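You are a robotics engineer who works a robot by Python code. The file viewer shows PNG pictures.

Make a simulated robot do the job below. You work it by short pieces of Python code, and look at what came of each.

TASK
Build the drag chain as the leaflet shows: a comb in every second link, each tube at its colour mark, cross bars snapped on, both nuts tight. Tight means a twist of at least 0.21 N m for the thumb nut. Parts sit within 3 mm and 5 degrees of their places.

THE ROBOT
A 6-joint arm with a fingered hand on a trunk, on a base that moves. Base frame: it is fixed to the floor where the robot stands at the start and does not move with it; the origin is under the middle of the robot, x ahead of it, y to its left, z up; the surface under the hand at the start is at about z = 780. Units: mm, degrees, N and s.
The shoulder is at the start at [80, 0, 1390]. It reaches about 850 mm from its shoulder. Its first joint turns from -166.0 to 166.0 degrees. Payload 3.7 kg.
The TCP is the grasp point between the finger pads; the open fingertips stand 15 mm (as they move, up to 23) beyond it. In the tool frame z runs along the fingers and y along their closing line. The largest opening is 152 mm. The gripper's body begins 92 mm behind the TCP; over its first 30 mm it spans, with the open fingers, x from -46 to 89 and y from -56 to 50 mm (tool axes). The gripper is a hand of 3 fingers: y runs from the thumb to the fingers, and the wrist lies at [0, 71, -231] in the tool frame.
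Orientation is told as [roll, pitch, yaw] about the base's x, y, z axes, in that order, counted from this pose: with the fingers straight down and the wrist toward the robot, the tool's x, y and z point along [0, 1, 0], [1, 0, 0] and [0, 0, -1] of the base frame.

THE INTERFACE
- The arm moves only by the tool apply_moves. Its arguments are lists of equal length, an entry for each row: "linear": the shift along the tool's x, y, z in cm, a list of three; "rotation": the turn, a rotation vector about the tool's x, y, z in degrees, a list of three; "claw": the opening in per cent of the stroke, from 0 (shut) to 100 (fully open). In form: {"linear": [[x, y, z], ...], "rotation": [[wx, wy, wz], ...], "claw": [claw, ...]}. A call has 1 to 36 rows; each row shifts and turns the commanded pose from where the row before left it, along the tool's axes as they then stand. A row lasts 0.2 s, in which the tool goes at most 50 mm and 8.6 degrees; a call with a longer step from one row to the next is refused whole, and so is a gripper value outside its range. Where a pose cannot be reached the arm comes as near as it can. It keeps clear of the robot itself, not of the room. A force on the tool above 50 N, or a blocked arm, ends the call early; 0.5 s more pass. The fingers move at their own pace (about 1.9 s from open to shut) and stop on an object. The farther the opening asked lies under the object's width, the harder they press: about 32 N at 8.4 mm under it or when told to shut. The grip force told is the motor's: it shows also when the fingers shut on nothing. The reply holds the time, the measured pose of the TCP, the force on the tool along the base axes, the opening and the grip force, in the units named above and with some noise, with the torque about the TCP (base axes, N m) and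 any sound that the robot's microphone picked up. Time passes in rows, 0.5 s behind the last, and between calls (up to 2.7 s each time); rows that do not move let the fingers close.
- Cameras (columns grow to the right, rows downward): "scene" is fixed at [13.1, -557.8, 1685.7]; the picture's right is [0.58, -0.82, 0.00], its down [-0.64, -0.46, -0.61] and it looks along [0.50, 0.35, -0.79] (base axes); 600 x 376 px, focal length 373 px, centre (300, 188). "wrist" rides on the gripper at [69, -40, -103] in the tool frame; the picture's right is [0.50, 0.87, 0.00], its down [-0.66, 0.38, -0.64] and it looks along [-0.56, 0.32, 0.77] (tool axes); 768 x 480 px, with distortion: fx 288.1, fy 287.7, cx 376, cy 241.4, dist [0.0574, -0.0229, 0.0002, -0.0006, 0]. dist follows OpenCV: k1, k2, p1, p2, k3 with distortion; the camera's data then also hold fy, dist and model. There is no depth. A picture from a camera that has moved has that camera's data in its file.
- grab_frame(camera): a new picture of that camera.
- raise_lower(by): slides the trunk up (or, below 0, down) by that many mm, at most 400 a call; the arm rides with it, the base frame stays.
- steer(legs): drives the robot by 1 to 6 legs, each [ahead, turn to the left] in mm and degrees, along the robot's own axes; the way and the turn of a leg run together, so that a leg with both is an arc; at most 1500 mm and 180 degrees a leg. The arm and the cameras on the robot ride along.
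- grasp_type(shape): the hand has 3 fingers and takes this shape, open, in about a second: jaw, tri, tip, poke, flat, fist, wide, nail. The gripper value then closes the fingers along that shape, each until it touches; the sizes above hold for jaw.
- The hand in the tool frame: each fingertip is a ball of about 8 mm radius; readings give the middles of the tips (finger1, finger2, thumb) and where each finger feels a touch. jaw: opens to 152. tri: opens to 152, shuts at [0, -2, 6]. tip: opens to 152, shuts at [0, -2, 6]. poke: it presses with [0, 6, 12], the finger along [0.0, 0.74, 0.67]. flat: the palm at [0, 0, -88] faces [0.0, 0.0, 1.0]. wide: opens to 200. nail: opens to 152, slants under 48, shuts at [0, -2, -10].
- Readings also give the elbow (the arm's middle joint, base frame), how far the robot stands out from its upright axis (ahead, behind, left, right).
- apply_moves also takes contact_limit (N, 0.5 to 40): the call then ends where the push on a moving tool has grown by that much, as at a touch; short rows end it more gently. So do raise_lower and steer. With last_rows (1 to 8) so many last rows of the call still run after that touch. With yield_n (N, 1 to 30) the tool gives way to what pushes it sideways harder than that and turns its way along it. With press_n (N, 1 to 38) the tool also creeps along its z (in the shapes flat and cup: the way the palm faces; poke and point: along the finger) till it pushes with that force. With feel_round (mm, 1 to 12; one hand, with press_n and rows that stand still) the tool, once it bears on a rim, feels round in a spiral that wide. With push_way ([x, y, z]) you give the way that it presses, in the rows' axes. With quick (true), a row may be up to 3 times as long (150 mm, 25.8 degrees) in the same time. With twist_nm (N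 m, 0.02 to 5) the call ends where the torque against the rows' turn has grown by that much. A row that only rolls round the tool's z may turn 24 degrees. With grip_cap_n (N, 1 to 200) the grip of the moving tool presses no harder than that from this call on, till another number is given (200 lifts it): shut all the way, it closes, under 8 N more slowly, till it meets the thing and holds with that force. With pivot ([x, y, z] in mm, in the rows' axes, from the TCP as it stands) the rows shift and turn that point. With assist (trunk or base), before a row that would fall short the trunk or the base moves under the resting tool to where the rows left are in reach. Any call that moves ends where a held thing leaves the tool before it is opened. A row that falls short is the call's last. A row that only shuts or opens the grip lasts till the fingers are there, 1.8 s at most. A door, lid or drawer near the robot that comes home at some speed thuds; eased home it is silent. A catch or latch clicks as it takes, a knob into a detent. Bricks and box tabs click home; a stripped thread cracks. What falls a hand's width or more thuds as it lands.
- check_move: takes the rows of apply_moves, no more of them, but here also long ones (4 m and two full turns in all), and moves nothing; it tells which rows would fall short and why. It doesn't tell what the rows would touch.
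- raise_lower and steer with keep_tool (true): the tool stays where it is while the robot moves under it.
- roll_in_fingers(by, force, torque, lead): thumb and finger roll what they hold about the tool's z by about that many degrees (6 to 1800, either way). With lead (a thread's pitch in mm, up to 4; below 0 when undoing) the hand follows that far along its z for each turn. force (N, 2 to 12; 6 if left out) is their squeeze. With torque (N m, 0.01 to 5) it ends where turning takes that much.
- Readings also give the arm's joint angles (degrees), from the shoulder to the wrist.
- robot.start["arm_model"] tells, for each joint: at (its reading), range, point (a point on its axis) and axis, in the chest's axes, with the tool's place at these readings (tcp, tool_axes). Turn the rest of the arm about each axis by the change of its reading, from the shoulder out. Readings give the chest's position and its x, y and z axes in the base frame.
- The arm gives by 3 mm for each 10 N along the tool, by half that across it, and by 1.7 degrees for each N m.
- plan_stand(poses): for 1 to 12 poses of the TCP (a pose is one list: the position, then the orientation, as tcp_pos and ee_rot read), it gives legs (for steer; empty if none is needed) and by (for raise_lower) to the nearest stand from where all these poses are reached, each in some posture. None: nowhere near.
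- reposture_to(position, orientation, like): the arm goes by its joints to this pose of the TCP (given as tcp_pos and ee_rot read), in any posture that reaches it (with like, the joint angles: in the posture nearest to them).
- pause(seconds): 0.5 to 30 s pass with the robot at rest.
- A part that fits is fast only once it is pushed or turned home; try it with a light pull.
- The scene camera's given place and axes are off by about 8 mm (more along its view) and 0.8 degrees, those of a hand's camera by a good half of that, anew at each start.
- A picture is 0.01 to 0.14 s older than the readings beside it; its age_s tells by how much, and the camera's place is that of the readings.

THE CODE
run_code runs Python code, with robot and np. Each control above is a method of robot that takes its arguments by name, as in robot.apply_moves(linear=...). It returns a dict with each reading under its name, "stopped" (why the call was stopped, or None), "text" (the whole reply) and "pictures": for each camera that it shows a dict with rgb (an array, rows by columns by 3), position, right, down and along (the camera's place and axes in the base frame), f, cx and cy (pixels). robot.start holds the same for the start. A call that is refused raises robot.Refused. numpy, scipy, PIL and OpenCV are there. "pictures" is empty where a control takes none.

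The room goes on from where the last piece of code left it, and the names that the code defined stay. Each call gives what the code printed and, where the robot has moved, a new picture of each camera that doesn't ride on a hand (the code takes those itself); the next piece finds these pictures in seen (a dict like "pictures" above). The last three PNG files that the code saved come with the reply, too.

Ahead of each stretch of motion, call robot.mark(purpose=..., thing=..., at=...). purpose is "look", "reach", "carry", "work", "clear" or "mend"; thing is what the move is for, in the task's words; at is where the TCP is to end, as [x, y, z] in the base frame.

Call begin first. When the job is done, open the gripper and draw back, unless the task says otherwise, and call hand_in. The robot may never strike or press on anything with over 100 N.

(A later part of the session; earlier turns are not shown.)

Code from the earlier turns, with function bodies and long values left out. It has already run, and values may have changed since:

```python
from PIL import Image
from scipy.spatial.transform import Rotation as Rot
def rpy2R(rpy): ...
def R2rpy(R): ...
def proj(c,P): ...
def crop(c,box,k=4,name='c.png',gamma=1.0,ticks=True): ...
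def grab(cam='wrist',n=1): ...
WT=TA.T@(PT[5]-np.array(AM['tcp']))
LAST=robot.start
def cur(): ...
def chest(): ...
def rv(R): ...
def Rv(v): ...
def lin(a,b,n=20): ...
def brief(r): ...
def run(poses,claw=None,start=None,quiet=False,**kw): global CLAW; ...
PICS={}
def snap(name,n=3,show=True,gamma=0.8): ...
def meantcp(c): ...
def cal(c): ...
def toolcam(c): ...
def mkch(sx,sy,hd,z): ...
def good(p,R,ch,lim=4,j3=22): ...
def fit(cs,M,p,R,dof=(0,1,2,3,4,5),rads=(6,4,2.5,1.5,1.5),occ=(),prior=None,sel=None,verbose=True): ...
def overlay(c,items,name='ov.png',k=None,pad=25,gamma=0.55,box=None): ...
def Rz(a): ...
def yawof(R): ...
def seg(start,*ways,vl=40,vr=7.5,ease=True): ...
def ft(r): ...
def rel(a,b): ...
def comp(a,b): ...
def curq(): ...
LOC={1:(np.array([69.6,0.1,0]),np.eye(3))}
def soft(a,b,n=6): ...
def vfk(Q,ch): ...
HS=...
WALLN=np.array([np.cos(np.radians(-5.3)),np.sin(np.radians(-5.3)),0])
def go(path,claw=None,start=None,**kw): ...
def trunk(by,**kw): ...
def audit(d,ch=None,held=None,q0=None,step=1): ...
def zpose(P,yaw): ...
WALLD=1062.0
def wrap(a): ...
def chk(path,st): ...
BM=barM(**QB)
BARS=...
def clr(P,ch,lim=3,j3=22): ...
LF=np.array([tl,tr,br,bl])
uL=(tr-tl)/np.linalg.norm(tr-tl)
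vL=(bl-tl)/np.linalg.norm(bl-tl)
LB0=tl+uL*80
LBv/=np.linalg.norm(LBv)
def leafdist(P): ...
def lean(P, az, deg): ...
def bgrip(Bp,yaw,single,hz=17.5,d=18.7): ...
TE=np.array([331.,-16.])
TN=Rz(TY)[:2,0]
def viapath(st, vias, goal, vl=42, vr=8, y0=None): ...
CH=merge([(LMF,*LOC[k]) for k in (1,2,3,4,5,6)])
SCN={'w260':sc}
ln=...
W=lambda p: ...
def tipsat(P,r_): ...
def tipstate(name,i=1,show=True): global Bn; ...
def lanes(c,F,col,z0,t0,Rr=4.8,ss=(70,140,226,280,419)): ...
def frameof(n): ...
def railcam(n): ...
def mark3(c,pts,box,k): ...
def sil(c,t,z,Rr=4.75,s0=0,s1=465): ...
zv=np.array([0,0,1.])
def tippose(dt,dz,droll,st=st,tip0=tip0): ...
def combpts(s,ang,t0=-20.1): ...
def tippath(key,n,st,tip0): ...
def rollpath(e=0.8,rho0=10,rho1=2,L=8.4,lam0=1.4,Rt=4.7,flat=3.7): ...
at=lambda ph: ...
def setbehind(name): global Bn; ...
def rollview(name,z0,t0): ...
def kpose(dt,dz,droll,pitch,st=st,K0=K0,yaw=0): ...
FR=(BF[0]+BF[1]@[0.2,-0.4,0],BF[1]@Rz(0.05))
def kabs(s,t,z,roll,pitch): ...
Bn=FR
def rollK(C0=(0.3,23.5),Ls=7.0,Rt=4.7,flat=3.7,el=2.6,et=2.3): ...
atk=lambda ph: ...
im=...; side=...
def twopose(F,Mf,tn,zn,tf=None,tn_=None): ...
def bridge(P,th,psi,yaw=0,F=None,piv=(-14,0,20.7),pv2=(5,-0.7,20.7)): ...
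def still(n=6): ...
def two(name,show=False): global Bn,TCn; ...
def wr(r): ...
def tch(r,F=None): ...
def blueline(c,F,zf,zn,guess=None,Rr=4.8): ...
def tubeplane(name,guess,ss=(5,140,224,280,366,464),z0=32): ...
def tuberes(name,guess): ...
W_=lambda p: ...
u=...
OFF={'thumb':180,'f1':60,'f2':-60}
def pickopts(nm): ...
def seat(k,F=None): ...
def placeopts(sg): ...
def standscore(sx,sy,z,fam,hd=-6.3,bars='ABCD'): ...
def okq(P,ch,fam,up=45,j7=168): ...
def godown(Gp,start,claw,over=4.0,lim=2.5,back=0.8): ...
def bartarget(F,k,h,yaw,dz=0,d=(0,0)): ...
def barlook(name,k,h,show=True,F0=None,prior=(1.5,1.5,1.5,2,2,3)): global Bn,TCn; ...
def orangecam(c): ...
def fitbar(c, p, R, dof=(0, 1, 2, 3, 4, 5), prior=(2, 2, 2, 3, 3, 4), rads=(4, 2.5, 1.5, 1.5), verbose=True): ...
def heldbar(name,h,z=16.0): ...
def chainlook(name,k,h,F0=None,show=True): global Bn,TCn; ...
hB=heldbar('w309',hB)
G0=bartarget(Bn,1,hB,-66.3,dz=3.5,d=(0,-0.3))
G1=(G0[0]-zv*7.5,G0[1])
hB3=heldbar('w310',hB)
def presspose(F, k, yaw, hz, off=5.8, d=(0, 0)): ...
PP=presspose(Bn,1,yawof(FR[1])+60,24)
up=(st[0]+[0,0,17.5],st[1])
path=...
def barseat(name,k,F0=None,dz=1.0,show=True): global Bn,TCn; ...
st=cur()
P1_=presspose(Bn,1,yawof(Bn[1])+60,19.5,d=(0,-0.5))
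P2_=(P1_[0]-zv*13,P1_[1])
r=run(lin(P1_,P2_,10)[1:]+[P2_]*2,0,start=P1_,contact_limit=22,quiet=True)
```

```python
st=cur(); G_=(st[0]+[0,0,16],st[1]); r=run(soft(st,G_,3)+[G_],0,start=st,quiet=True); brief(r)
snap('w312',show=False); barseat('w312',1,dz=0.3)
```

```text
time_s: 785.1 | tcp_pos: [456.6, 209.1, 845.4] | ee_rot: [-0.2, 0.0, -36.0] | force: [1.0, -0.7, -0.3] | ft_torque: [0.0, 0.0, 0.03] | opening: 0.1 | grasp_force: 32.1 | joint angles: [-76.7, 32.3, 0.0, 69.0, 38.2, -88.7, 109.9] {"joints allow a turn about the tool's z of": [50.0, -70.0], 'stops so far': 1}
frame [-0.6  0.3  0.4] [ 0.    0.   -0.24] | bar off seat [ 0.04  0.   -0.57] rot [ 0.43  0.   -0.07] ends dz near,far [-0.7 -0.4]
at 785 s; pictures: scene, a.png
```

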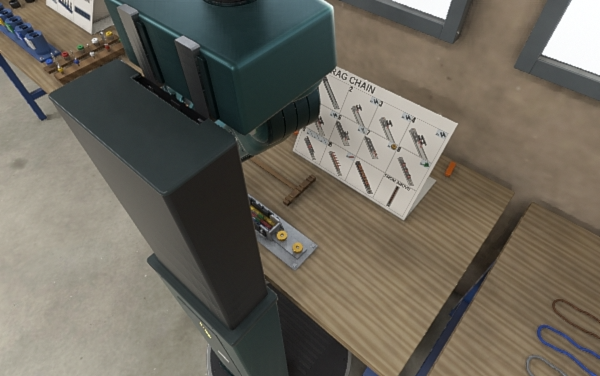

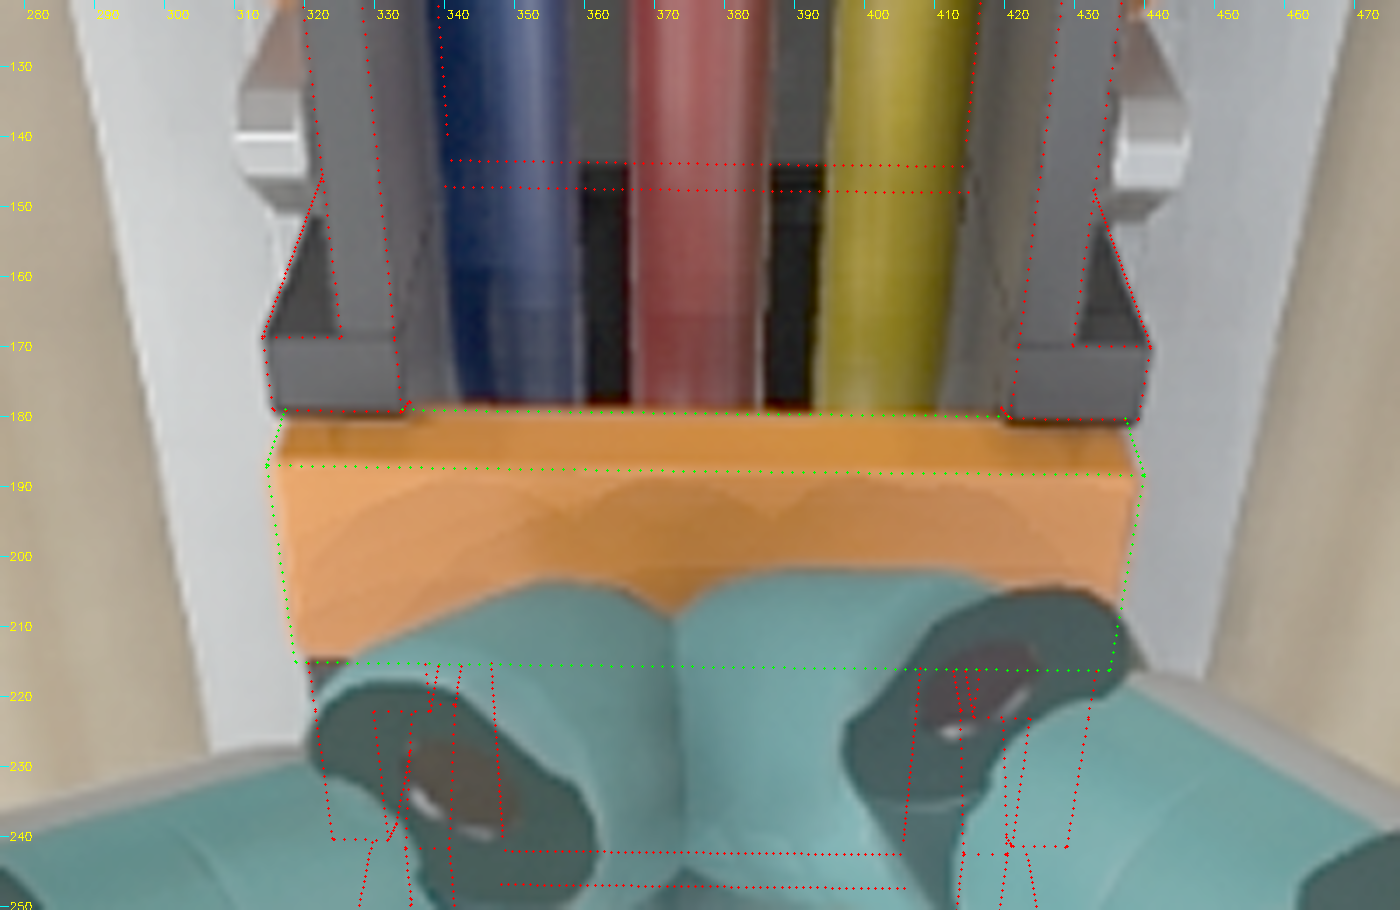

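```python
print('plate corners',[(LB0+uL*a+LBv*b).round() for a in (0,261) for b in (0,265)],'leaf',[(LF[0]+uL*a+vL*b).round() for a in (0,421) for b in (0,306)])
GF=bgrip(BARS['F'],-118.35,'f2',hz=17)
for hd in (-6.5,-25,-45):
  b=np.array([275.8,-267.6]); shp=b+Rz(hd)[:2,:2]@[80,-3]
  for az,dg in ((0,0),(-178,3),(-178,5),(-135,3),(-135,5),(-135,7),(-90,3),(-90,5),(-135,10)):
    P_=lean(GF,az,dg); out=[]
    for z in (1120,1160,1200,1240,1280):
        v=clr(P_,mkch(*shp,hd,z),2,12); q=good(*P_,mkch(*shp,hd,z),2,12); out.append(f'{z}:{v[0]},{v[1]},j4 {q[0][3]:.0f},j6 {q[0][5]:.0f}' if v else f'{z}:-')
    print(hd,az,dg,out)
```

```text
plate corners [array([ 846., -146., 1044.]), array([ 868., -152.,  780.]), array([ 819., -406., 1044.]), array([ 841., -412.,  780.])] leaf [array([ 854.,  -66., 1044.]), array([698., -50., 782.]), array([ 811., -485., 1044.]), array([ 655., -469.,  782.])]
-6.5 0 0 ['1120:-12,36,j4 45,j6 -104', '1160:-10,36,j4 39,j6 -98', '1200:-5,36,j4 28,j6 -91', '1240:-', '1280:-']
-6.5 -178 3 ['1120:-9,33,j4 52,j6 -104', '1160:-7,33,j4 47,j6 -99', '1200:-2,32,j4 38,j6 -93', '1240:1,32,j4 20,j6 -83', '1280:-']
-6.5 -178 5 ['1120:-7,31,j4 55,j6 -104', '1160:-4,31,j4 50,j6 -100', '1200:0,31,j4 43,j6 -94', '1240:2,31,j4 30,j6 -86', '1280:-']
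-6.5 -135 3 ['1120:-4,41,j4 47,j6 -104', '1160:-2,41,j4 41,j6 -99', '1200:2,41,j4 31,j6 -91', '1240:-', '1280:-']
-6.5 -135 5 ['1120:0,46,j4 48,j6 -104', '1160:4,46,j4 42,j6 -99', '1200:8,46,j4 32,j6 -92', '1240:-', '1280:-']
-6.5 -135 7 ['1120:5,50,j4 49,j6 -103', '1160:9,50,j4 43,j6 -99', '1200:13,50,j4 32,j6 -92', '1240:-', '1280:-']
-6.5 -90 3 ['1120:-4,48,j4 40,j6 -103', '1160:-1,48,j4 33,j6 -97', '1200:-', '1240:-', '1280:-']
-6.5 -90 5 ['1120:1,55,j4 36,j6 -102', '1160:6,55,j4 27,j6 -95', '1200:-', '1240:-', '1280:-']
-6.5 -135 10 ['1120:12,52,j4 49,j6 -103', '1160:17,52,j4 43,j6 -99', '1200:21,52,j4 33,j6 -92', '1240:-', '1280:-']
-25 0 0 ['1120:-9,36,j4 49,j6 -103', '1160:-7,36,j4 43,j6 -98', '1200:-3,36,j4 34,j6 -91', '1240:-', '1280:-']
-25 -178 3 ['1120:-6,33,j4 54,j6 -104', '1160:-3,33,j4 50,j6 -99', '1200:1,33,j4 42,j6 -93', '1240:3,32,j4 29,j6 -85', '1280:-']
-25 -178 5 ['1120:-3,31,j4 58,j6 -104', '1160:-1,31,j4 53,j6 -99', '1200:2,31,j4 47,j6 -93', '1240:5,31,j4 36,j6 -86', '1280:-']
-25 -135 3 ['1120:-1,41,j4 50,j6 -103', '1160:2,41,j4 45,j6 -98', '1200:5,41,j4 36,j6 -92', '1240:-', '1280:-']
-25 -135 5 ['1120:4,46,j4 51,j6 -103', '1160:7,46,j4 46,j6 -98', '1200:10,46,j4 37,j6 -92', '1240:-', '1280:-']
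-25 -135 7 ['1120:9,50,j4 52,j6 -103', '1160:12,50,j4 47,j6 -98', '1200:16,50,j4 38,j6 -92', '1240:21,50,j4 17,j6 -82', '1280:-']
-25 -90 3 ['1120:-1,48,j4 44,j6 -103', '1160:3,48,j4 38,j6 -97', '1200:6,48,j4 25,j6 -89', '1240:-', '1280:-']
-25 -90 5 ['1120:5,55,j4 41,j6 -102', '1160:9,55,j4 34,j6 -96', '1200:-', '1240:-', '1280:-']
-25 -135 10 ['1120:16,52,j4 53,j6 -103', '1160:20,52,j4 48,j6 -98', '1200:23,52,j4 39,j6 -93', '1240:29,52,j4 20,j6 -83', '1280:-']
-45 0 0 ['1120:-4,36,j4 45,j6 -100', '1160:-1,36,j4 39,j6 -95', '1200:2,36,j4 28,j6 -87', '1240:-', '1280:-']
-45 -178 3 ['1120:-1,33,j4 52,j6 -101', '1160:2,33,j4 47,j6 -96', '1200:4,33,j4 38,j6 -90', '1240:7,33,j4 20,j6 -79', '1280:-']
-45 -178 5 ['1120:1,31,j4 55,j6 -101', '1160:4,31,j4 51,j6 -96', '1200:6,31,j4 43,j6 -90', '1240:9,31,j4 31,j6 -82', '1280:-']
-45 -135 3 ['1120:5,41,j4 47,j6 -100', '1160:7,41,j4 42,j6 -95', '1200:11,41,j4 31,j6 -88', '1240:-', '1280:-']
-45 -135 5 ['1120:10,46,j4 49,j6 -100', '1160:12,46,j4 43,j6 -95', '1200:16,46,j4 33,j6 -89', '1240:-', '1280:-']
-45 -135 7 ['1120:15,50,j4 50,j6 -100', '1160:17,50,j4 44,j6 -95', '1200:21,50,j4 35,j6 -89', '1240:-', '1280:-']
-45 -90 3 ['1120:6,48,j4 41,j6 -99', '1160:8,48,j4 33,j6 -94', '1200:-', '1240:-', '1280:-']
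-45 -90 5 ['1120:11,55,j4 37,j6 -99', '1160:14,55,j4 28,j6 -92', '1200:-', '1240:-', '1280:-']
-45 -135 10 ['1120:22,52,j4 51,j6 -100', '1160:25,52,j4 45,j6 -95', '1200:29,52,j4 36,j6 -89', '1240:-', '1280:-']
at 785 s; pictures: none, as the robot has not moved
```

```python
def armclr(path,ch=None):
    ch=ch or chest(); out=[]
    for p_ in path:
        v=clr(p_,ch,0,8); out.append(None if v is None else v[0])
    return out
st=cur(); V=lean(zpose((735,-625,975),-128),-135,8)
path=viapath(st,[(480,150,880,-120),(555,-90,900,-125),(590,-320,925,-118),(620,-490,950,-104)],V,vl=46)
print(len(path),chk(path,st)); Q=audit(path); print(armclr(path))
P_=np.array([p_[0]+HS[:,:3]@p_[1].T for p_ in path]); dmin=(leafdist(P_)-HS[:,3]).min()
ch2=(chest()[0]-[0,0,135],chest()[1]); HF=lean((GF[0]+[0,0,35],GF[1]),-135,11); V2=(V[0]-[0,0,135],V[1])
path2=viapath(V2,[lean(zpose((825,-575,845),-122),-135,11)],HF,vl=36); audit(path2,ch2); print(armclr(path2,ch2))
```

```text
23 would fall short: row 13, 14, 15, 16, 17, 18, 19, 20, 21, 23 (row 13: joint 5 at its end (1 is at the shoulder); short by 23.0 mm and 4.0 degrees; the last pose is in reach with the trunk moved by 50.0 mm; with assist the robot looks for a place from which the rows are in reach)
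q min [ -75.   -8.   67.   37. -124.   98.] max [ 47.  47. 142.  54. -92. 133.] jump 16.1 leaf 67.0 wall 164.0 low [839, 874, 884, 883, 884, 891, 903, 916, 928, 941, 952, 954]
[295, 285, 275, 263, 250, 241, 232, 226, 224, 225, 228, 231, None, None, None, None, None, None, None, None, None, None, None]
q min [  28.   48.   44.   51. -115.   92.] max [ 45.  56.  65.  53. -99.  98.] jump 4.9 leaf 39.0 wall 28.0 low [821, 823, 824, 822, 818, 812, 809, 808]
[148, 132, 114, 93, 68, 42, 32, 28]
at 785 s; pictures: scene
```

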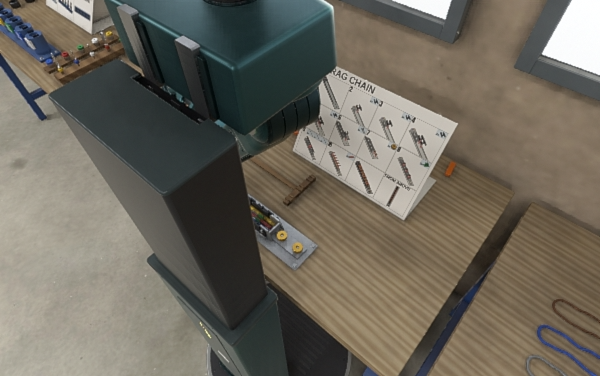

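```python
V=lean(zpose((745,-620,972),-150),150,12)
path=viapath(st,[(480,150,880,-120),(555,-90,895,-130),(592,-320,915,-135,180,5),(630,-490,945,-128,150,10)],V,vl=46)
print(len(path),chk(path,st)); Q=audit(path); print(armclr(path))
V2=(V[0]-[0,0,135],V[1]); path2=viapath(V2,[lean(zpose((825,-570,842),-133),-160,11)],HF,vl=36); audit(path2,ch2); print(armclr(path2,ch2))
for dg in (4,6,8): print(dg,clr(lean(GF,-135,dg),ch2,2,12))
print(WALLN,WALLD)
```

```text
25 every row is in reach
q min [ -75.  -13.   77.   36. -106.  114.] max [ 45.  34. 145.  45. -91. 136.] jump 13.9 leaf 59.0 wall 174.0 low [839, 874, 883, 879, 876, 878, 883, 892, 904, 918, 932, 944, 947]
[295, 285, 276, 264, 252, 243, 235, 230, 228, 230, 233, 237, 243, 249, 255, 261, 264, 262, 255, 244, 230, 216, 205, 202, 201]
q min [  28.   36.   44.   46. -102.   92.] max [ 43.  56.  88.  52. -99. 113.] jump 8.6 leaf 39.0 wall 28.0 low [814, 817, 819, 818, 815, 811, 809, 808]
[131, 118, 102, 84, 62, 40, 31, 28]
4 (4, 43, 19, 'R', 88)
6 (10, 48, 21, 'R', 87)
8 (15, 51, 24, 'R', 87)
[ 0.9957247  -0.09237059  0.        ] 1062.0
at 785 s; pictures: scene
```

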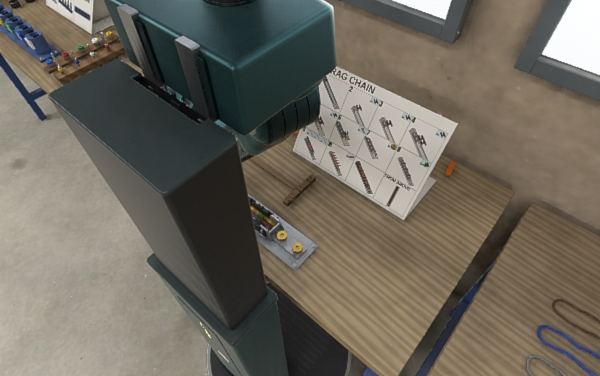

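```python
robot.mark(purpose='reach',thing='cross bar',at=GF[0].round().tolist())
r=go(path+[path[-1]],list(np.minimum(np.linspace(3,60,len(path)+1),26)))
r=trunk(-135)
st=cur(); M_=lean(zpose((850,-543,838),-125),-140,12)
p2=viapath(st,[],M_,vl=36) if False else seg(st,M_,vl=36)
print(armclr(p2)); r=go(p2+[M_],26); snap('w313')
sc=grab('scene',6); SC313=(sc,dict(LAST)); crop(sc,(380,100,540,240),7,'sc.png',0.8);
```

```text
time_s: 790.9 | tcp_pos: [743.5, -620.5, 973.0] | ee_rot: [10.5, 6.1, -149.6] | force: [-0.3, 0.3, 0.3] | ft_torque: [-0.02, -0.02, 0.0] | opening: 40.1 | grasp_force: 0.1 | joint angles: [44.6, 34.3, 0.0, 91.5, 44.7, -101.4, 114.5] {"joints allow a turn about the tool's z of": [60.0, -20.0], 'stops so far': 1}
   err [-1.5 -0.5  1. ] [ 0.01 -0.15 -0.15]
time_s: 793.6 | tcp_pos: [743.0, -620.1, 837.8] | ee_rot: [10.5, 6.1, -149.6] | force: [-0.6, 0.5, -0.6] | ft_torque: [-0.02, 0.02, -0.01] | opening: 40.1 | grasp_force: 0.0 | joint angles: [44.6, 34.3, 0.0, 91.5, 44.7, -101.4, 114.5] {'mean force': [-0.06, -0.02, 0.2], 'stops so far': 1}
chest z 1193.8
[132, 115, 97, 79, 70]
time_s: 795.2 | tcp_pos: [850.7, -543.5, 838.6] | ee_rot: [3.0, 11.4, -124.7] | force: [-0.1, -0.7, -0.7] | ft_torque: [-0.01, 0.03, -0.03] | opening: 40.1 | grasp_force: 0.1 | joint angles: [33.5, 50.9, 0.0, 56.8, 53.2, -102.6, 98.8] {"joints allow a turn about the tool's z of": [70.0, -40.0], 'stops so far': 1}
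   err [ 0.7 -0.5  0.6] [-0.07  0.23  0.01]
at 795 s; pictures: scene, w313.png, sc.png
```

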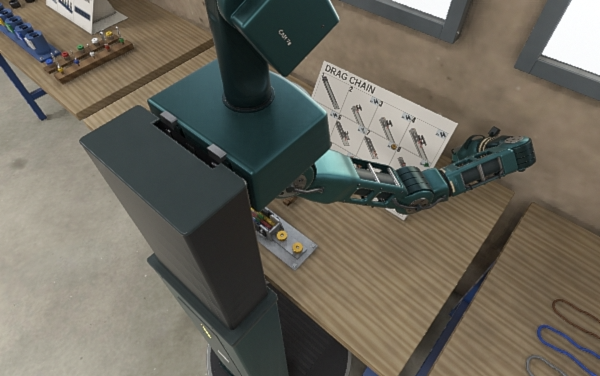

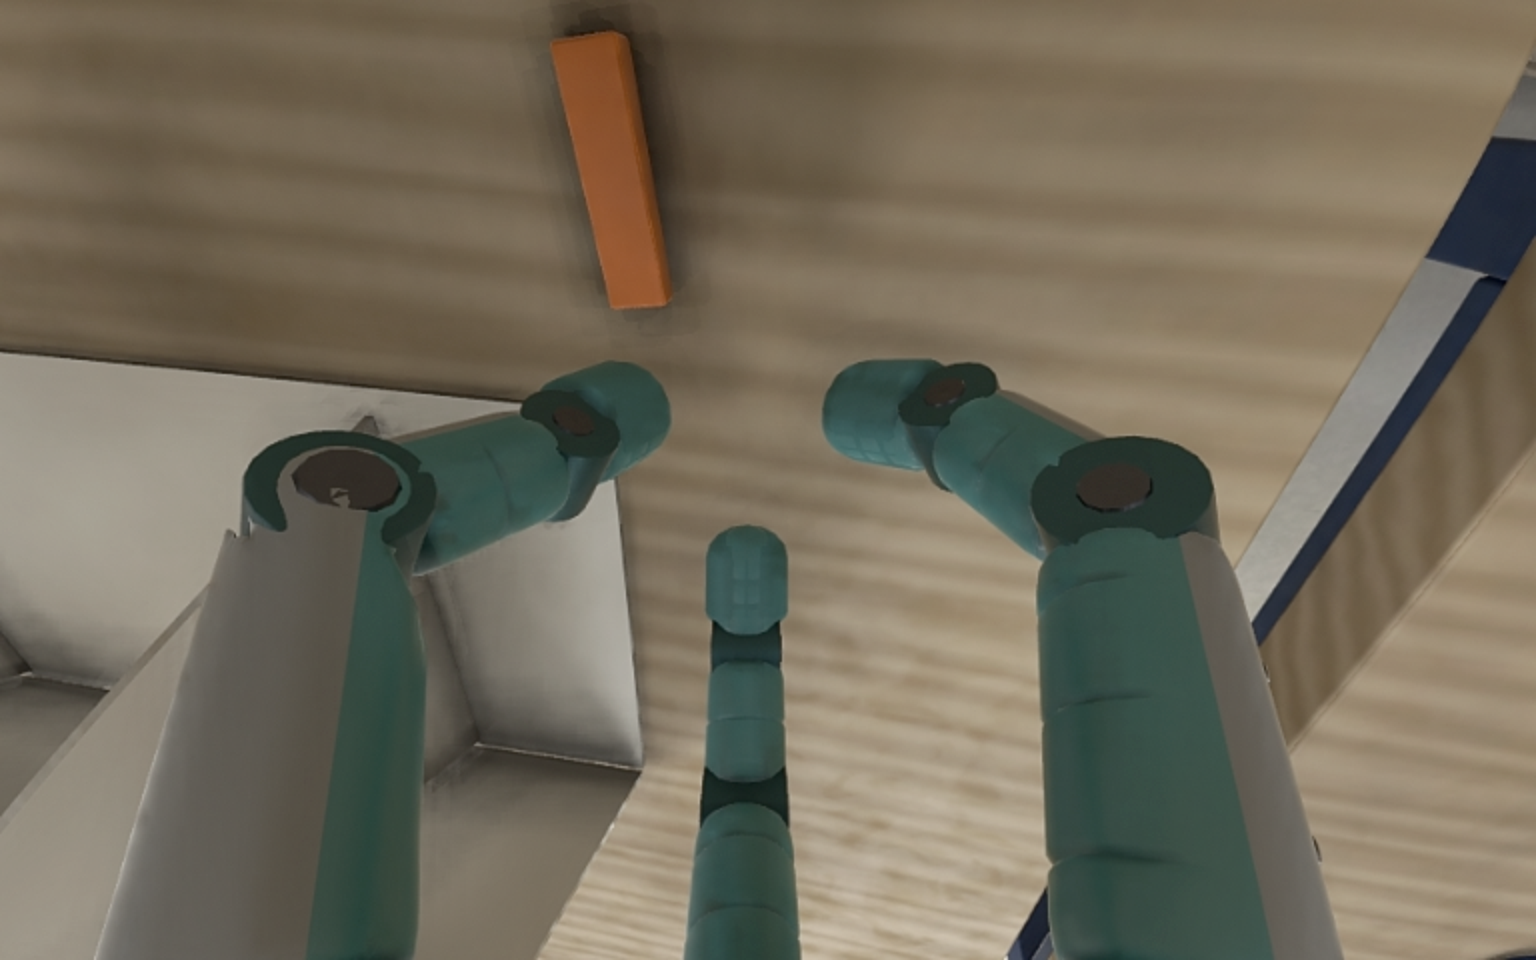

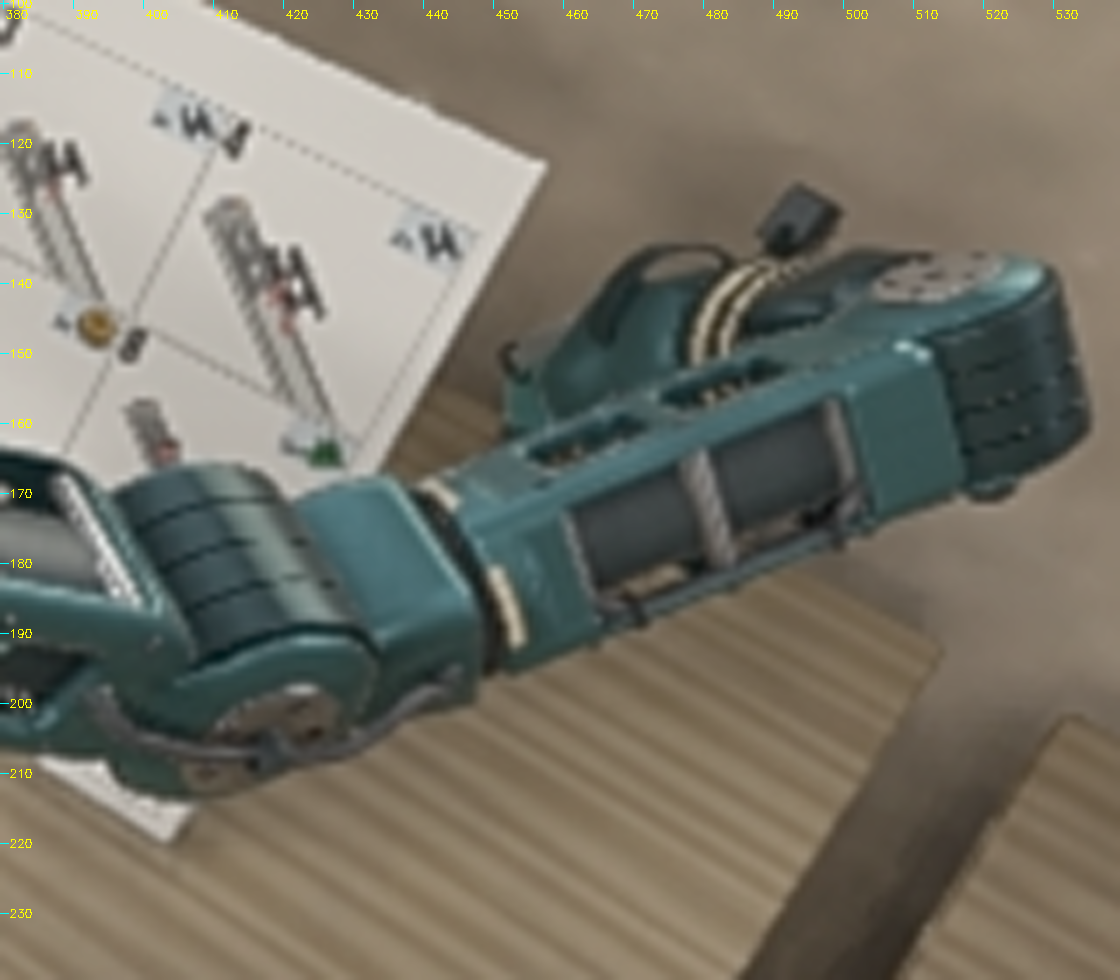

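```python
c=cal('w313'); TC=meantcp(PICS['w313']); Fb=fit(c,BM,*BARS['F'],dof=(0,1,5),rads=(14,8,5,3,2,1.5)); print(rel(BARS['F'],Fb)[0].round(1),rv(rel(BARS['F'],Fb)[1]).round(1)); fit(c,BM,*Fb,dof=(0,1,2,5),rads=(2,1.5))
print(type(SCN),SCN.keys() if isinstance(SCN,dict) else SCN)
scc=dict(SCN) if isinstance(SCN,dict) else dict(sc); scc['rgb']=sc['rgb']
el=np.array(LAST['elbow']); w=cur()[0]+cur()[1]@WT; print(el,w,vfk(curq()[None],chest())[2])
u=(w-el)/np.linalg.norm(w-el); side=np.cross(u,(w+el)/2-scc['position']); side/=np.linalg.norm(side)
ln=[el+(w-el)*f_ for f_ in np.linspace(0,1,30)]
im=mark3(scc,[(ln,(255,255,0)),([p+40*side for p in ln]+[p-40*side for p in ln],(255,0,0)),([LF[0]+uL*421+vL*b for b in range(0,307,10)],(0,255,255))],(380,100,550,240),7); Image.fromarray(im).save('sc.png')
GF=bgrip(Fb,wrap(yawof(Fb[1])-30),'f2',hz=16.8); print(GF[0].round(1),R2rpy(GF[1]).round(1))
for az,dg in ((0,0),(-135,2),(-135,3),(-135,4),(-150,4),(-135,6)): print(az,dg,clr(lean(GF,az,dg),chest(),2,12),good(*lean(GF,az,dg),chest(),2,12)[0].round())
```

```text
fit n [141] of [141] rms 0.21 p [ 906.07 -506.69  778.76] rpy [  0.     0.   -88.17] sd [0.07 0.14 0.24]
[-0.2  0.5  0. ] [0.  0.  0.2]
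fit n [141] of [141] rms 0.21 p [ 906.2  -507.    779.61] rpy [  0.    0.  -88.2] sd [0.22 0.12 0.57 0.24]
<class 'dict'> dict_keys(['w260', 'w262', 'w264'])
[ 574.1 -461.5 1007.8] [ 775.34174104 -631.03757934 1050.39727337] [[ 575.24295065 -464.13129727 1007.24647265]]
Traceback (most recent call last):
  File "code408", line 5, in <module>
    u=(w-el)/np.linalg.norm(w-el); side=np.cross(u,(w+el)/2-scc['position']); side/=np.linalg.norm(side)
                                                            ~~~^^^^^^^^^^^^
KeyError: 'position'
at 795 s; pictures: none, as the robot has not moved
```

```python
scc=dict(sc)
u=(w-el)/np.linalg.norm(w-el); side=np.cross(u,(w+el)/2-np.array(scc['position'])); side/=np.linalg.norm(side)
ln=[el+(w-el)*f_ for f_ in np.linspace(0,1,30)]
im=mark3(scc,[(ln,(255,255,0)),([p+40*side for p in ln]+[p-40*side for p in ln],(255,0,0)),([LF[0]+uL*421+vL*b for b in range(0,307,10)],(0,255,255))],(380,100,550,240),7); Image.fromarray(im).save('sc.png')
GF=bgrip(Fb,wrap(yawof(Fb[1])-30),'f2',hz=16.8); print(GF[0].round(1),R2rpy(GF[1]).round(1))
for az,dg in ((0,0),(-135,2),(-135,3),(-135,4),(-150,4),(-135,6)): print(az,dg,clr(lean(GF,az,dg),chest(),2,12),good(*lean(GF,az,dg),chest(),2,12)[0].round())
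```

```text
[ 887.4 -507.3  795.6] [   0.     0.  -118.2]
0 0 (-6, 37, 14, 'R', 88) [ 24.  61.   0.  29.  40. -91.  89.]
-135 2 (-1, 40, 16, 'R', 88) [ 25.  60.   0.  31.  42. -92.  88.]
-135 3 (2, 42, 17, 'R', 87) [ 25.  60.   0.  31.  43. -92.  88.]
-135 4 (4, 44, 19, 'R', 87) [ 25.  59.   0.  32.  44. -93.  88.]
-150 4 (3, 40, 20, 'R', 88) [ 25.  57.   0.  36.  44. -93.  89.]
-135 6 (10, 48, 21, 'R', 86) [ 26.  59.   0.  33.  46. -93.  87.]
at 795 s; pictures: sc.png
```

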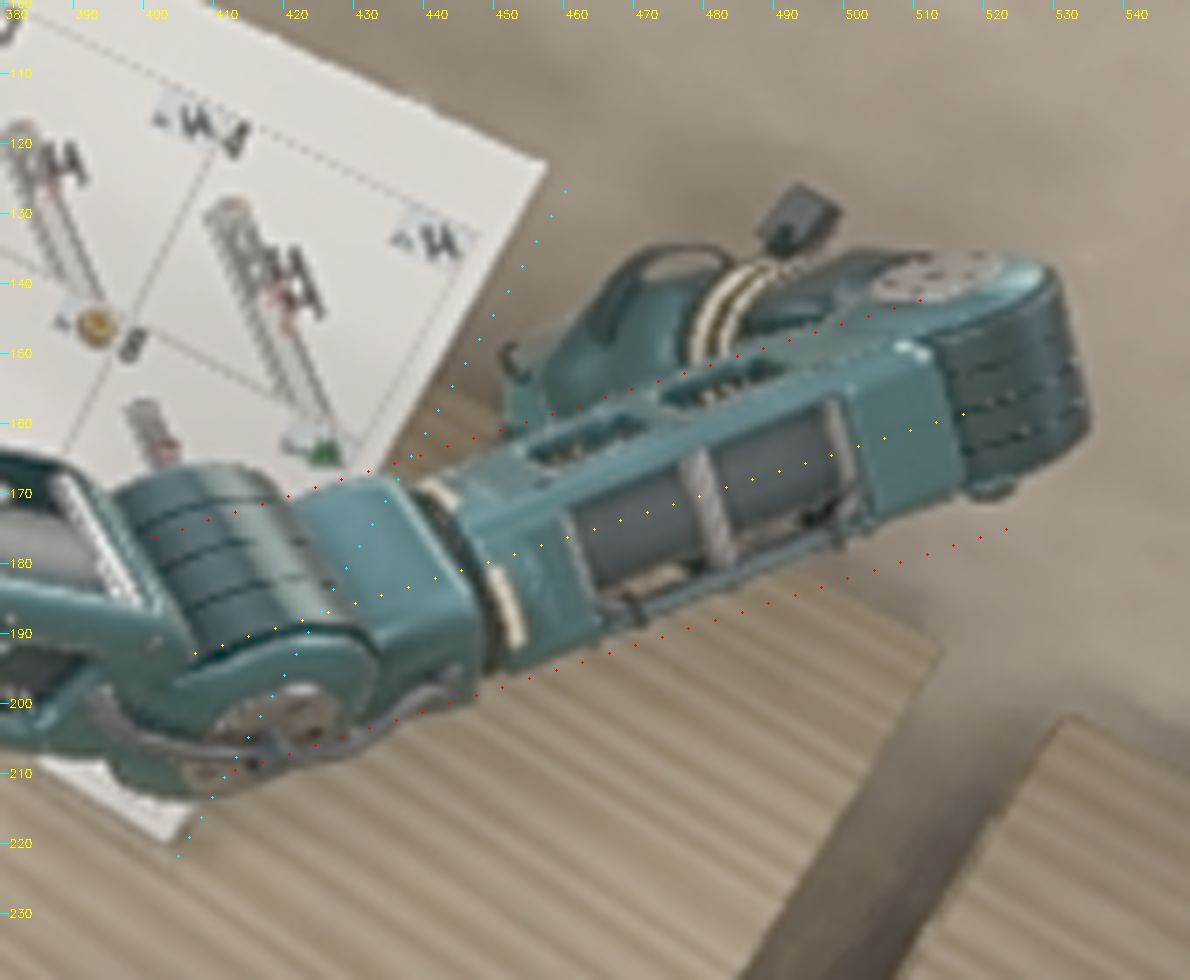

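```python
def tilted(Gp,az,dg):
    m=Gp[0]+Gp[1]@[0,0,8.]; R=lean(Gp,az,dg)[1]; return m-R@[0,0,8.],R
GL=tilted(GF,-135,4.0); GL=(GL[0]+[0,0,1.5],GL[1]); Hh=(GL[0]+[0,0,20],tilted(GF,-135,5.5)[1])
pth=seg(TC,Hh,vl=16,vr=3.5); print(armclr(pth))
r=run(pth+soft(Hh,(GL[0]+[0,0,4],GL[1]),3),26,start=TC,contact_limit=6,quiet=True); brief(r)
if not r['stopped']:
    b=(GL[0]+[0,0,4],GL[1]); e=(GL[0]-[0,0,5],GL[1])
    r=run(lin(b,e,8)[1:],26,start=b,contact_limit=2.5,quiet=True); brief(r); ft(r)
snap('w314'); c=cal('w314'); TC=meantcp(PICS['w314']); Fb=fit(c,BM,*Fb,dof=(0,1,5),rads=(5,3,2,1.5)); print('tcp in bar',rel(Fb,TC)[0].round(1),'want',rel(Fb,GL)[0].round(1),'tips z',[round((TC[0]+TC[1]@np.array(p))[2],1) for p in LAST['fingertips']])
sc=grab('scene',6); crop(sc,(400,90,540,200),8,'sc.png',0.8);
```

```text
[63, 48, 34, 19, 12]
time_s: 798.5 | tcp_pos: [885.8, -506.9, 799.6] | ee_rot: [1.0, 4.0, -118.1] | force: [0.4, 0.2, 0.3] | ft_torque: [-0.05, -0.02, 0.04] | opening: 40.1 | grasp_force: 0.0 | joint angles: [25.4, 59.0, 0.0, 33.7, 44.0, -93.7, 88.5] {"joints allow a turn about the tool's z of": [70.0, 0.0], 'stops so far': 1}
time_s: 800.2 | tcp_pos: [886.3, -508.4, 798.0] | ee_rot: [1.0, 3.9, -118.0] | force: [0.2, 0.4, 1.6] | ft_torque: [-0.02, 0.07, 0.01] | opening: 39.4 | grasp_force: 0.2 | joint angles: [25.4, 59.3, 0.0, 32.5, 43.9, -93.1, 88.0] {'stopped': "stopped in row 6: the force on the tool changed by as much as was asked; the commanded pose now lies on the row's line, as far along as the tool got", 'touch': [None, [-21.0, 17.9, 16.3], None], "joints allow a turn about the tool's z of": [70.0, 0.0], 'stops so far': 1, 'stopped in row 6': "the force on the tool changed by as much as was asked; the commanded pose now lies on the row's line, as far along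 as the tool got"}
  tips [[23.0, 14.1, 5.8], [-24.1, 13.9, 5.7], [0.7, -28.0, 5.7]] touch [None, [-21.0, 17.9, 16.3], None] grip 0.2 open 39.4
fit n [156] of [156] rms 0.32 p [ 905.54 -506.51  778.76] rpy [  0.     0.   -87.74] sd [0.07 0.13 0.2 ]
tcp in bar [  1.  -19.1  18.7] want [  0.4 -18.6  18.3] tips z [np.float64(791.2), np.float64(790.5), np.float64(793.7)]
at 800 s; pictures: scene, w314.png, sc.png
```

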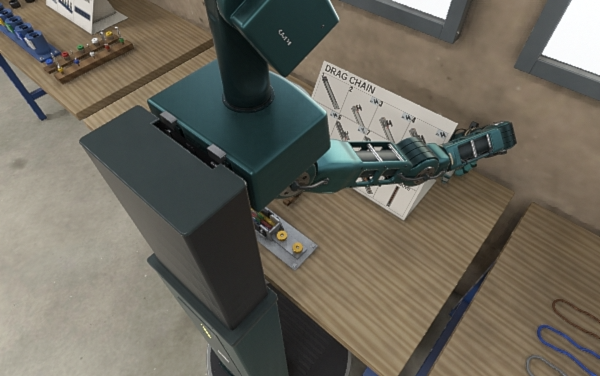

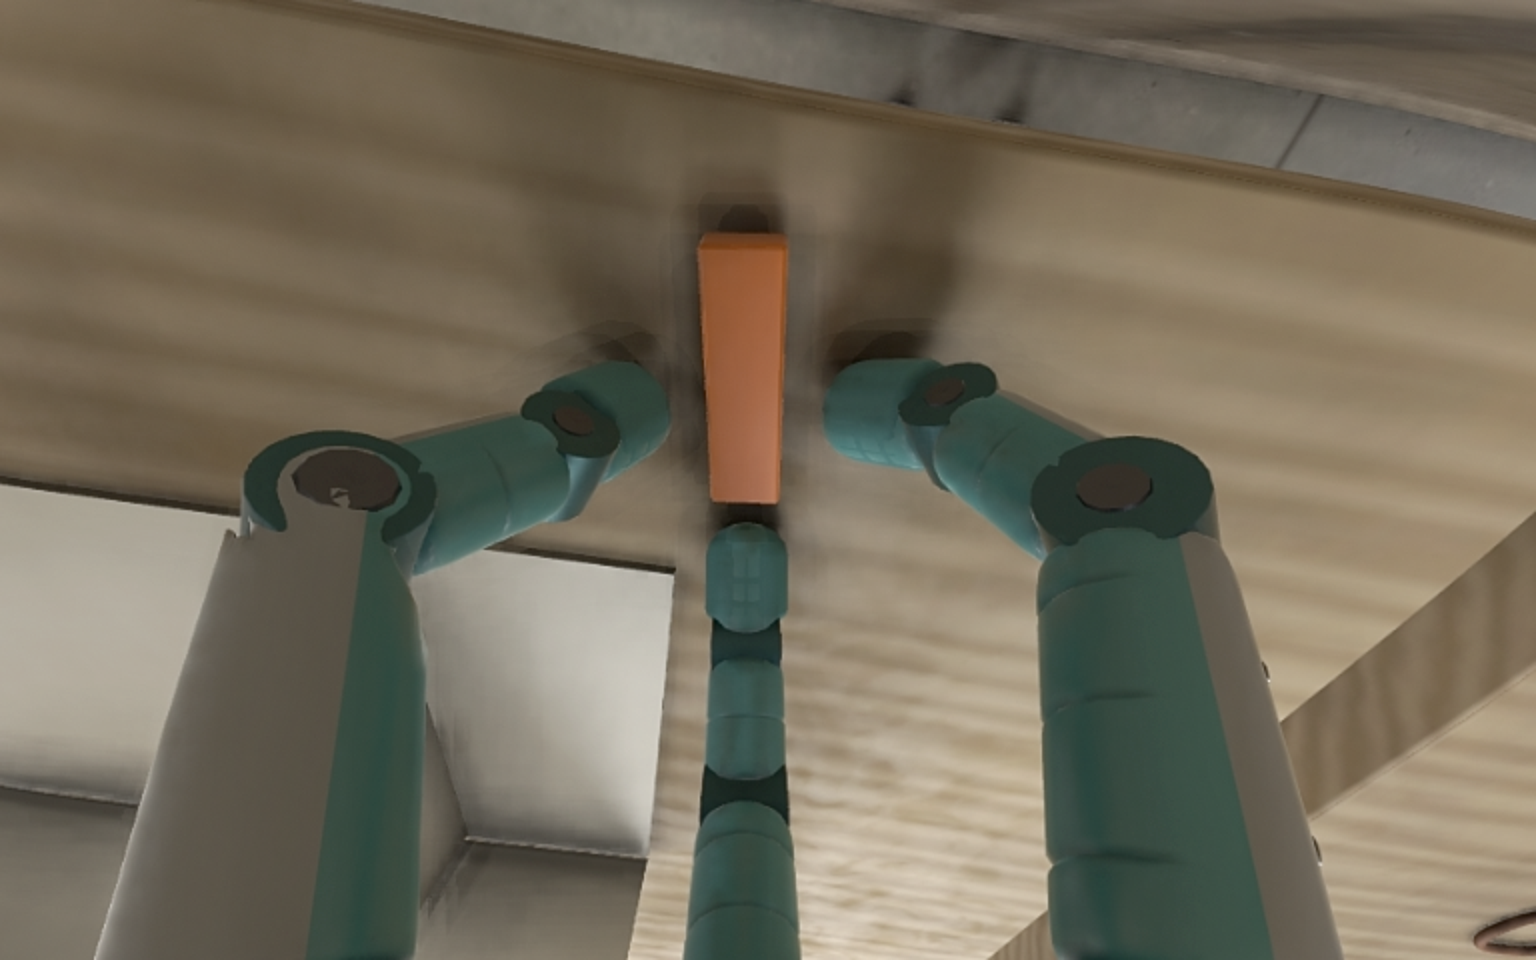

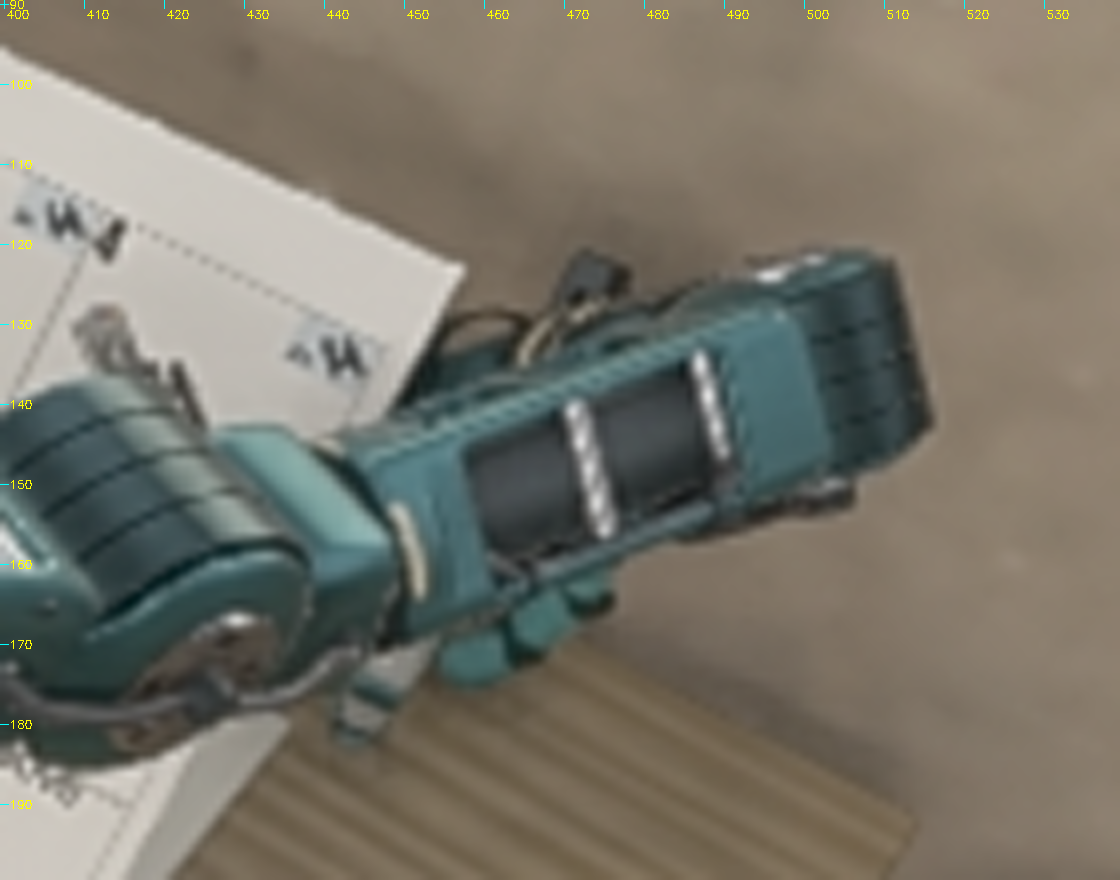

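```python
GF=bgrip(Fb,wrap(yawof(Fb[1])-30),'f2',hz=17.3,d=19.3); G_=tilted(GF,-135,2.5); print(G_[0].round(1),TC[0].round(1))
G_=(np.r_[G_[0][:2],TC[0][2]-1.0],G_[1]); m_=((TC[0]+G_[0])/2+[0,0,0.4],G_[1])
r=run([m_]+[G_]*6,[22,17,13,10,9,9,9],start=TC,grip_cap_n=14,quiet=True); brief(r); ft(r)
snap('w315',show=False); c=cal('w315'); T5=meantcp(PICS['w315']); h0=rel(T5,Fb)
if r['grasp_force']>8:
    st=cur(); U_=lean((st[0]+[-6,-6,26],st[1]),-135,4); r=run([(st[0]+[0,0,3],st[1]),(st[0]+[0,0,10],st[1])]+soft((st[0]+[0,0,10],st[1]),U_,3),9,start=st,quiet=True); brief(r); ft(r)
snap('w316'); ct=toolcam(PICS['w316']); h1=fit(ct,BM,*h0,rads=(8,5,3,2,1.5,1.5),prior=(3,3,3,4,6,4)); print('h0',h0[0].round(1),Rot.from_matrix(h0[1]).as_euler('xyz',degrees=True).round(1)); overlay(ct,[(BM,*h1)],'a.png',k=6)
```

```text
[ 886.  -507.5  796.1] [ 886.5 -508.3  797.5]
time_s: 802.0 | tcp_pos: [887.2, -508.2, 796.3] | ee_rot: [1.0, 2.4, -117.7] | force: [-0.1, 0.8, -0.4] | ft_torque: [0.05, -0.02, 0.03] | opening: 28.1 | grasp_force: 13.7 | joint angles: [24.9, 59.1, 0.0, 33.1, 42.5, -93.2, 88.2] {'mean force': [-0.01, -0.08, 0.15], 'touch': [[9.9, 1.6, 2.9], [-6.0, 2.5, 2.0], [3.3, -11.6, 4.0]], "joints allow a turn about the tool's z of": [70.0, 0.0], 'stops so far': 1}
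  tips [[13.5, 6.5, 2.6], [-10.8, 6.1, 2.1], [0.0, -16.8, 2.6]] touch [[9.9, 1.6, 2.9], [-6.0, 2.5, 2.0], [3.3, -11.6, 4.0]] grip 13.7 open 28.1
time_s: 803.4 | tcp_pos: [881.0, -513.4, 822.8] | ee_rot: [2.3, 6.0, -117.4] | force: [-0.9, 0.2, 0.1] | ft_torque: [0.02, 0.01, -0.01] | opening: 27.4 | grasp_force: 14.4 | joint angles: [27.2, 56.5, 0.0, 43.2, 46.8, -99.2, 91.3] {'touch': [[10.9, 1.8, 3.4], [-6.5, 2.5, 2.5], [3.5, -12.5, 3.5]], "joints allow a turn about the tool's z of": [70.0, -10.0], 'stops so far': 1}
  tips [[13.5, 6.5, 2.6], [-10.8, 6.1, 2.1], [-0.1, -16.8, 4.6]] touch [[10.9, 1.8, 3.4], [-6.5, 2.5, 2.5], [3.5, -12.5, 3.5]] grip 14.4 open 27.4
fit n [99] of [99] rms 0.24 p [ 16.13 -10.34  16.24] rpy [172.82   3.06  59.44] sd [0.16 0.33 1.12 1.91 1.06 0.35]
h0 [15.6 -9.2 17.7] [177.9   1.6  59.9]
at 803 s; pictures: scene, w316.png, a.png
```

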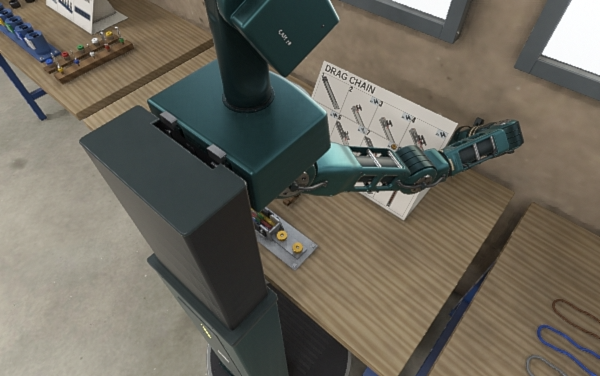

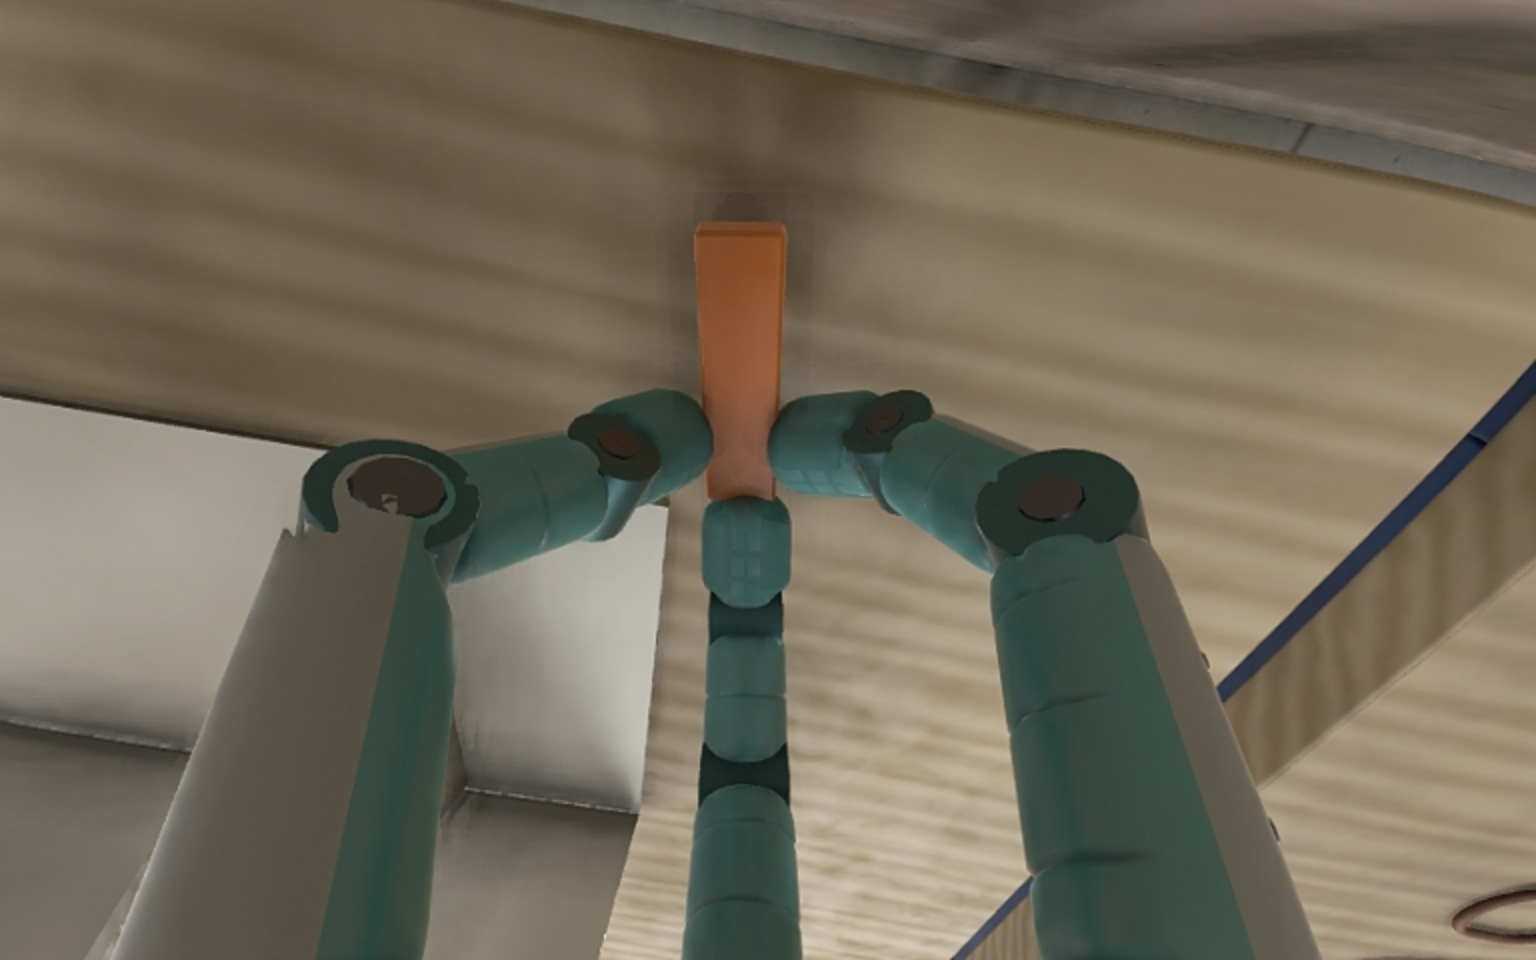

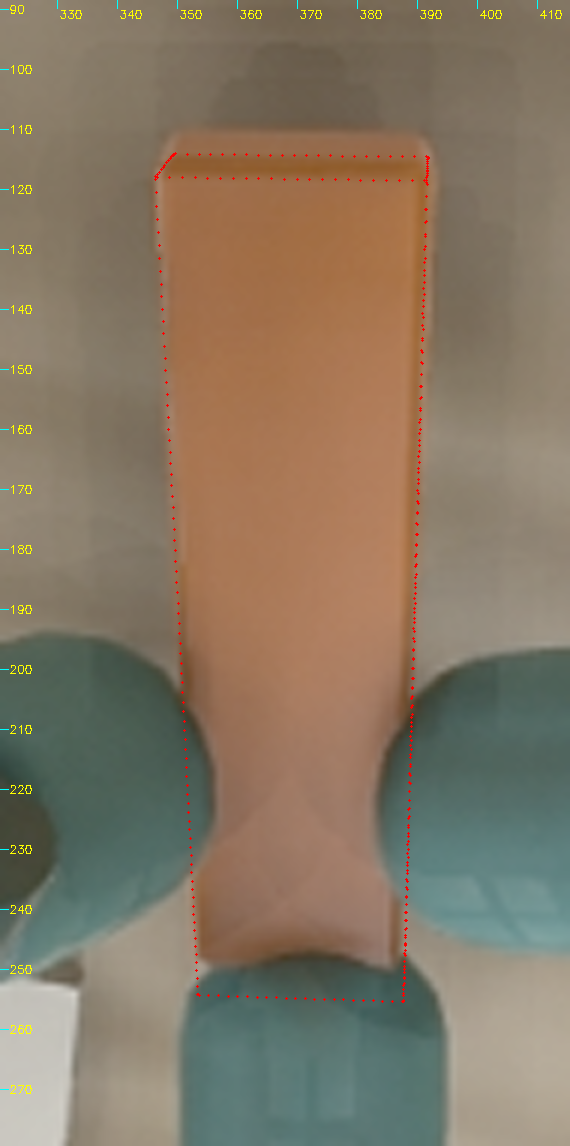

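```python
g0=(h0[0]+np.array([0.866,-0.5,0])*3.0+[0,0,-1],h0[1])
h1=fit(ct,BM,*g0,rads=(3,2,1.5,1.5),prior=(3,3,3,4,6,4)); h2=fitbar(ct,*g0,prior=(3,3,3,4,6,4)); overlay(ct,[(BM,*h1),(BM,*h2)],'a.png',k=6)
print('ref on table:'); T4=meantcp(PICS['w314']); hh=rel(T4,Fb); print(hh[0].round(2),Rot.from_matrix(hh[1]).as_euler('xyz',degrees=True).round(2)); fit(toolcam(PICS['w314']),BM,*hh,rads=(3,2,1.5,1.5),prior=(3,3,3,4,6,4)); fitbar(toolcam(PICS['w314']),*hh,prior=(3,3,3,4,6,4))
print(TE,TN)
```

```text
fit n [83] of [85] rms 0.23 p [ 17.81 -11.94  16.99] rpy [-179.75    0.43   60.59] sd [0.56 0.37 0.68 0.85 2.96 0.45]
bar n 103 rms px 0.48 p [ 18.3  -12.01  14.89] rpy [179.99   0.47  60.57] sd [0.24 0.12 0.33 0.6  1.28 0.15]
ref on table:
[15.61 -9.23 19.69] [177.15   2.85  59.52]
fit n [156] of [156] rms 0.26 p [16.35 -9.65 17.56] rpy [179.56   3.53  59.84] sd [0.12 0.36 0.57 0.72 0.87 0.18]
bar n 215 rms px 0.39 p [17.2  -9.8  16.06] rpy [-178.86    3.67   59.9 ] sd [0.04 0.11 0.18 0.25 0.28 0.06]
[331. -16.] [ 0.99367027 -0.11233612]
at 803 s; pictures: a.png
```

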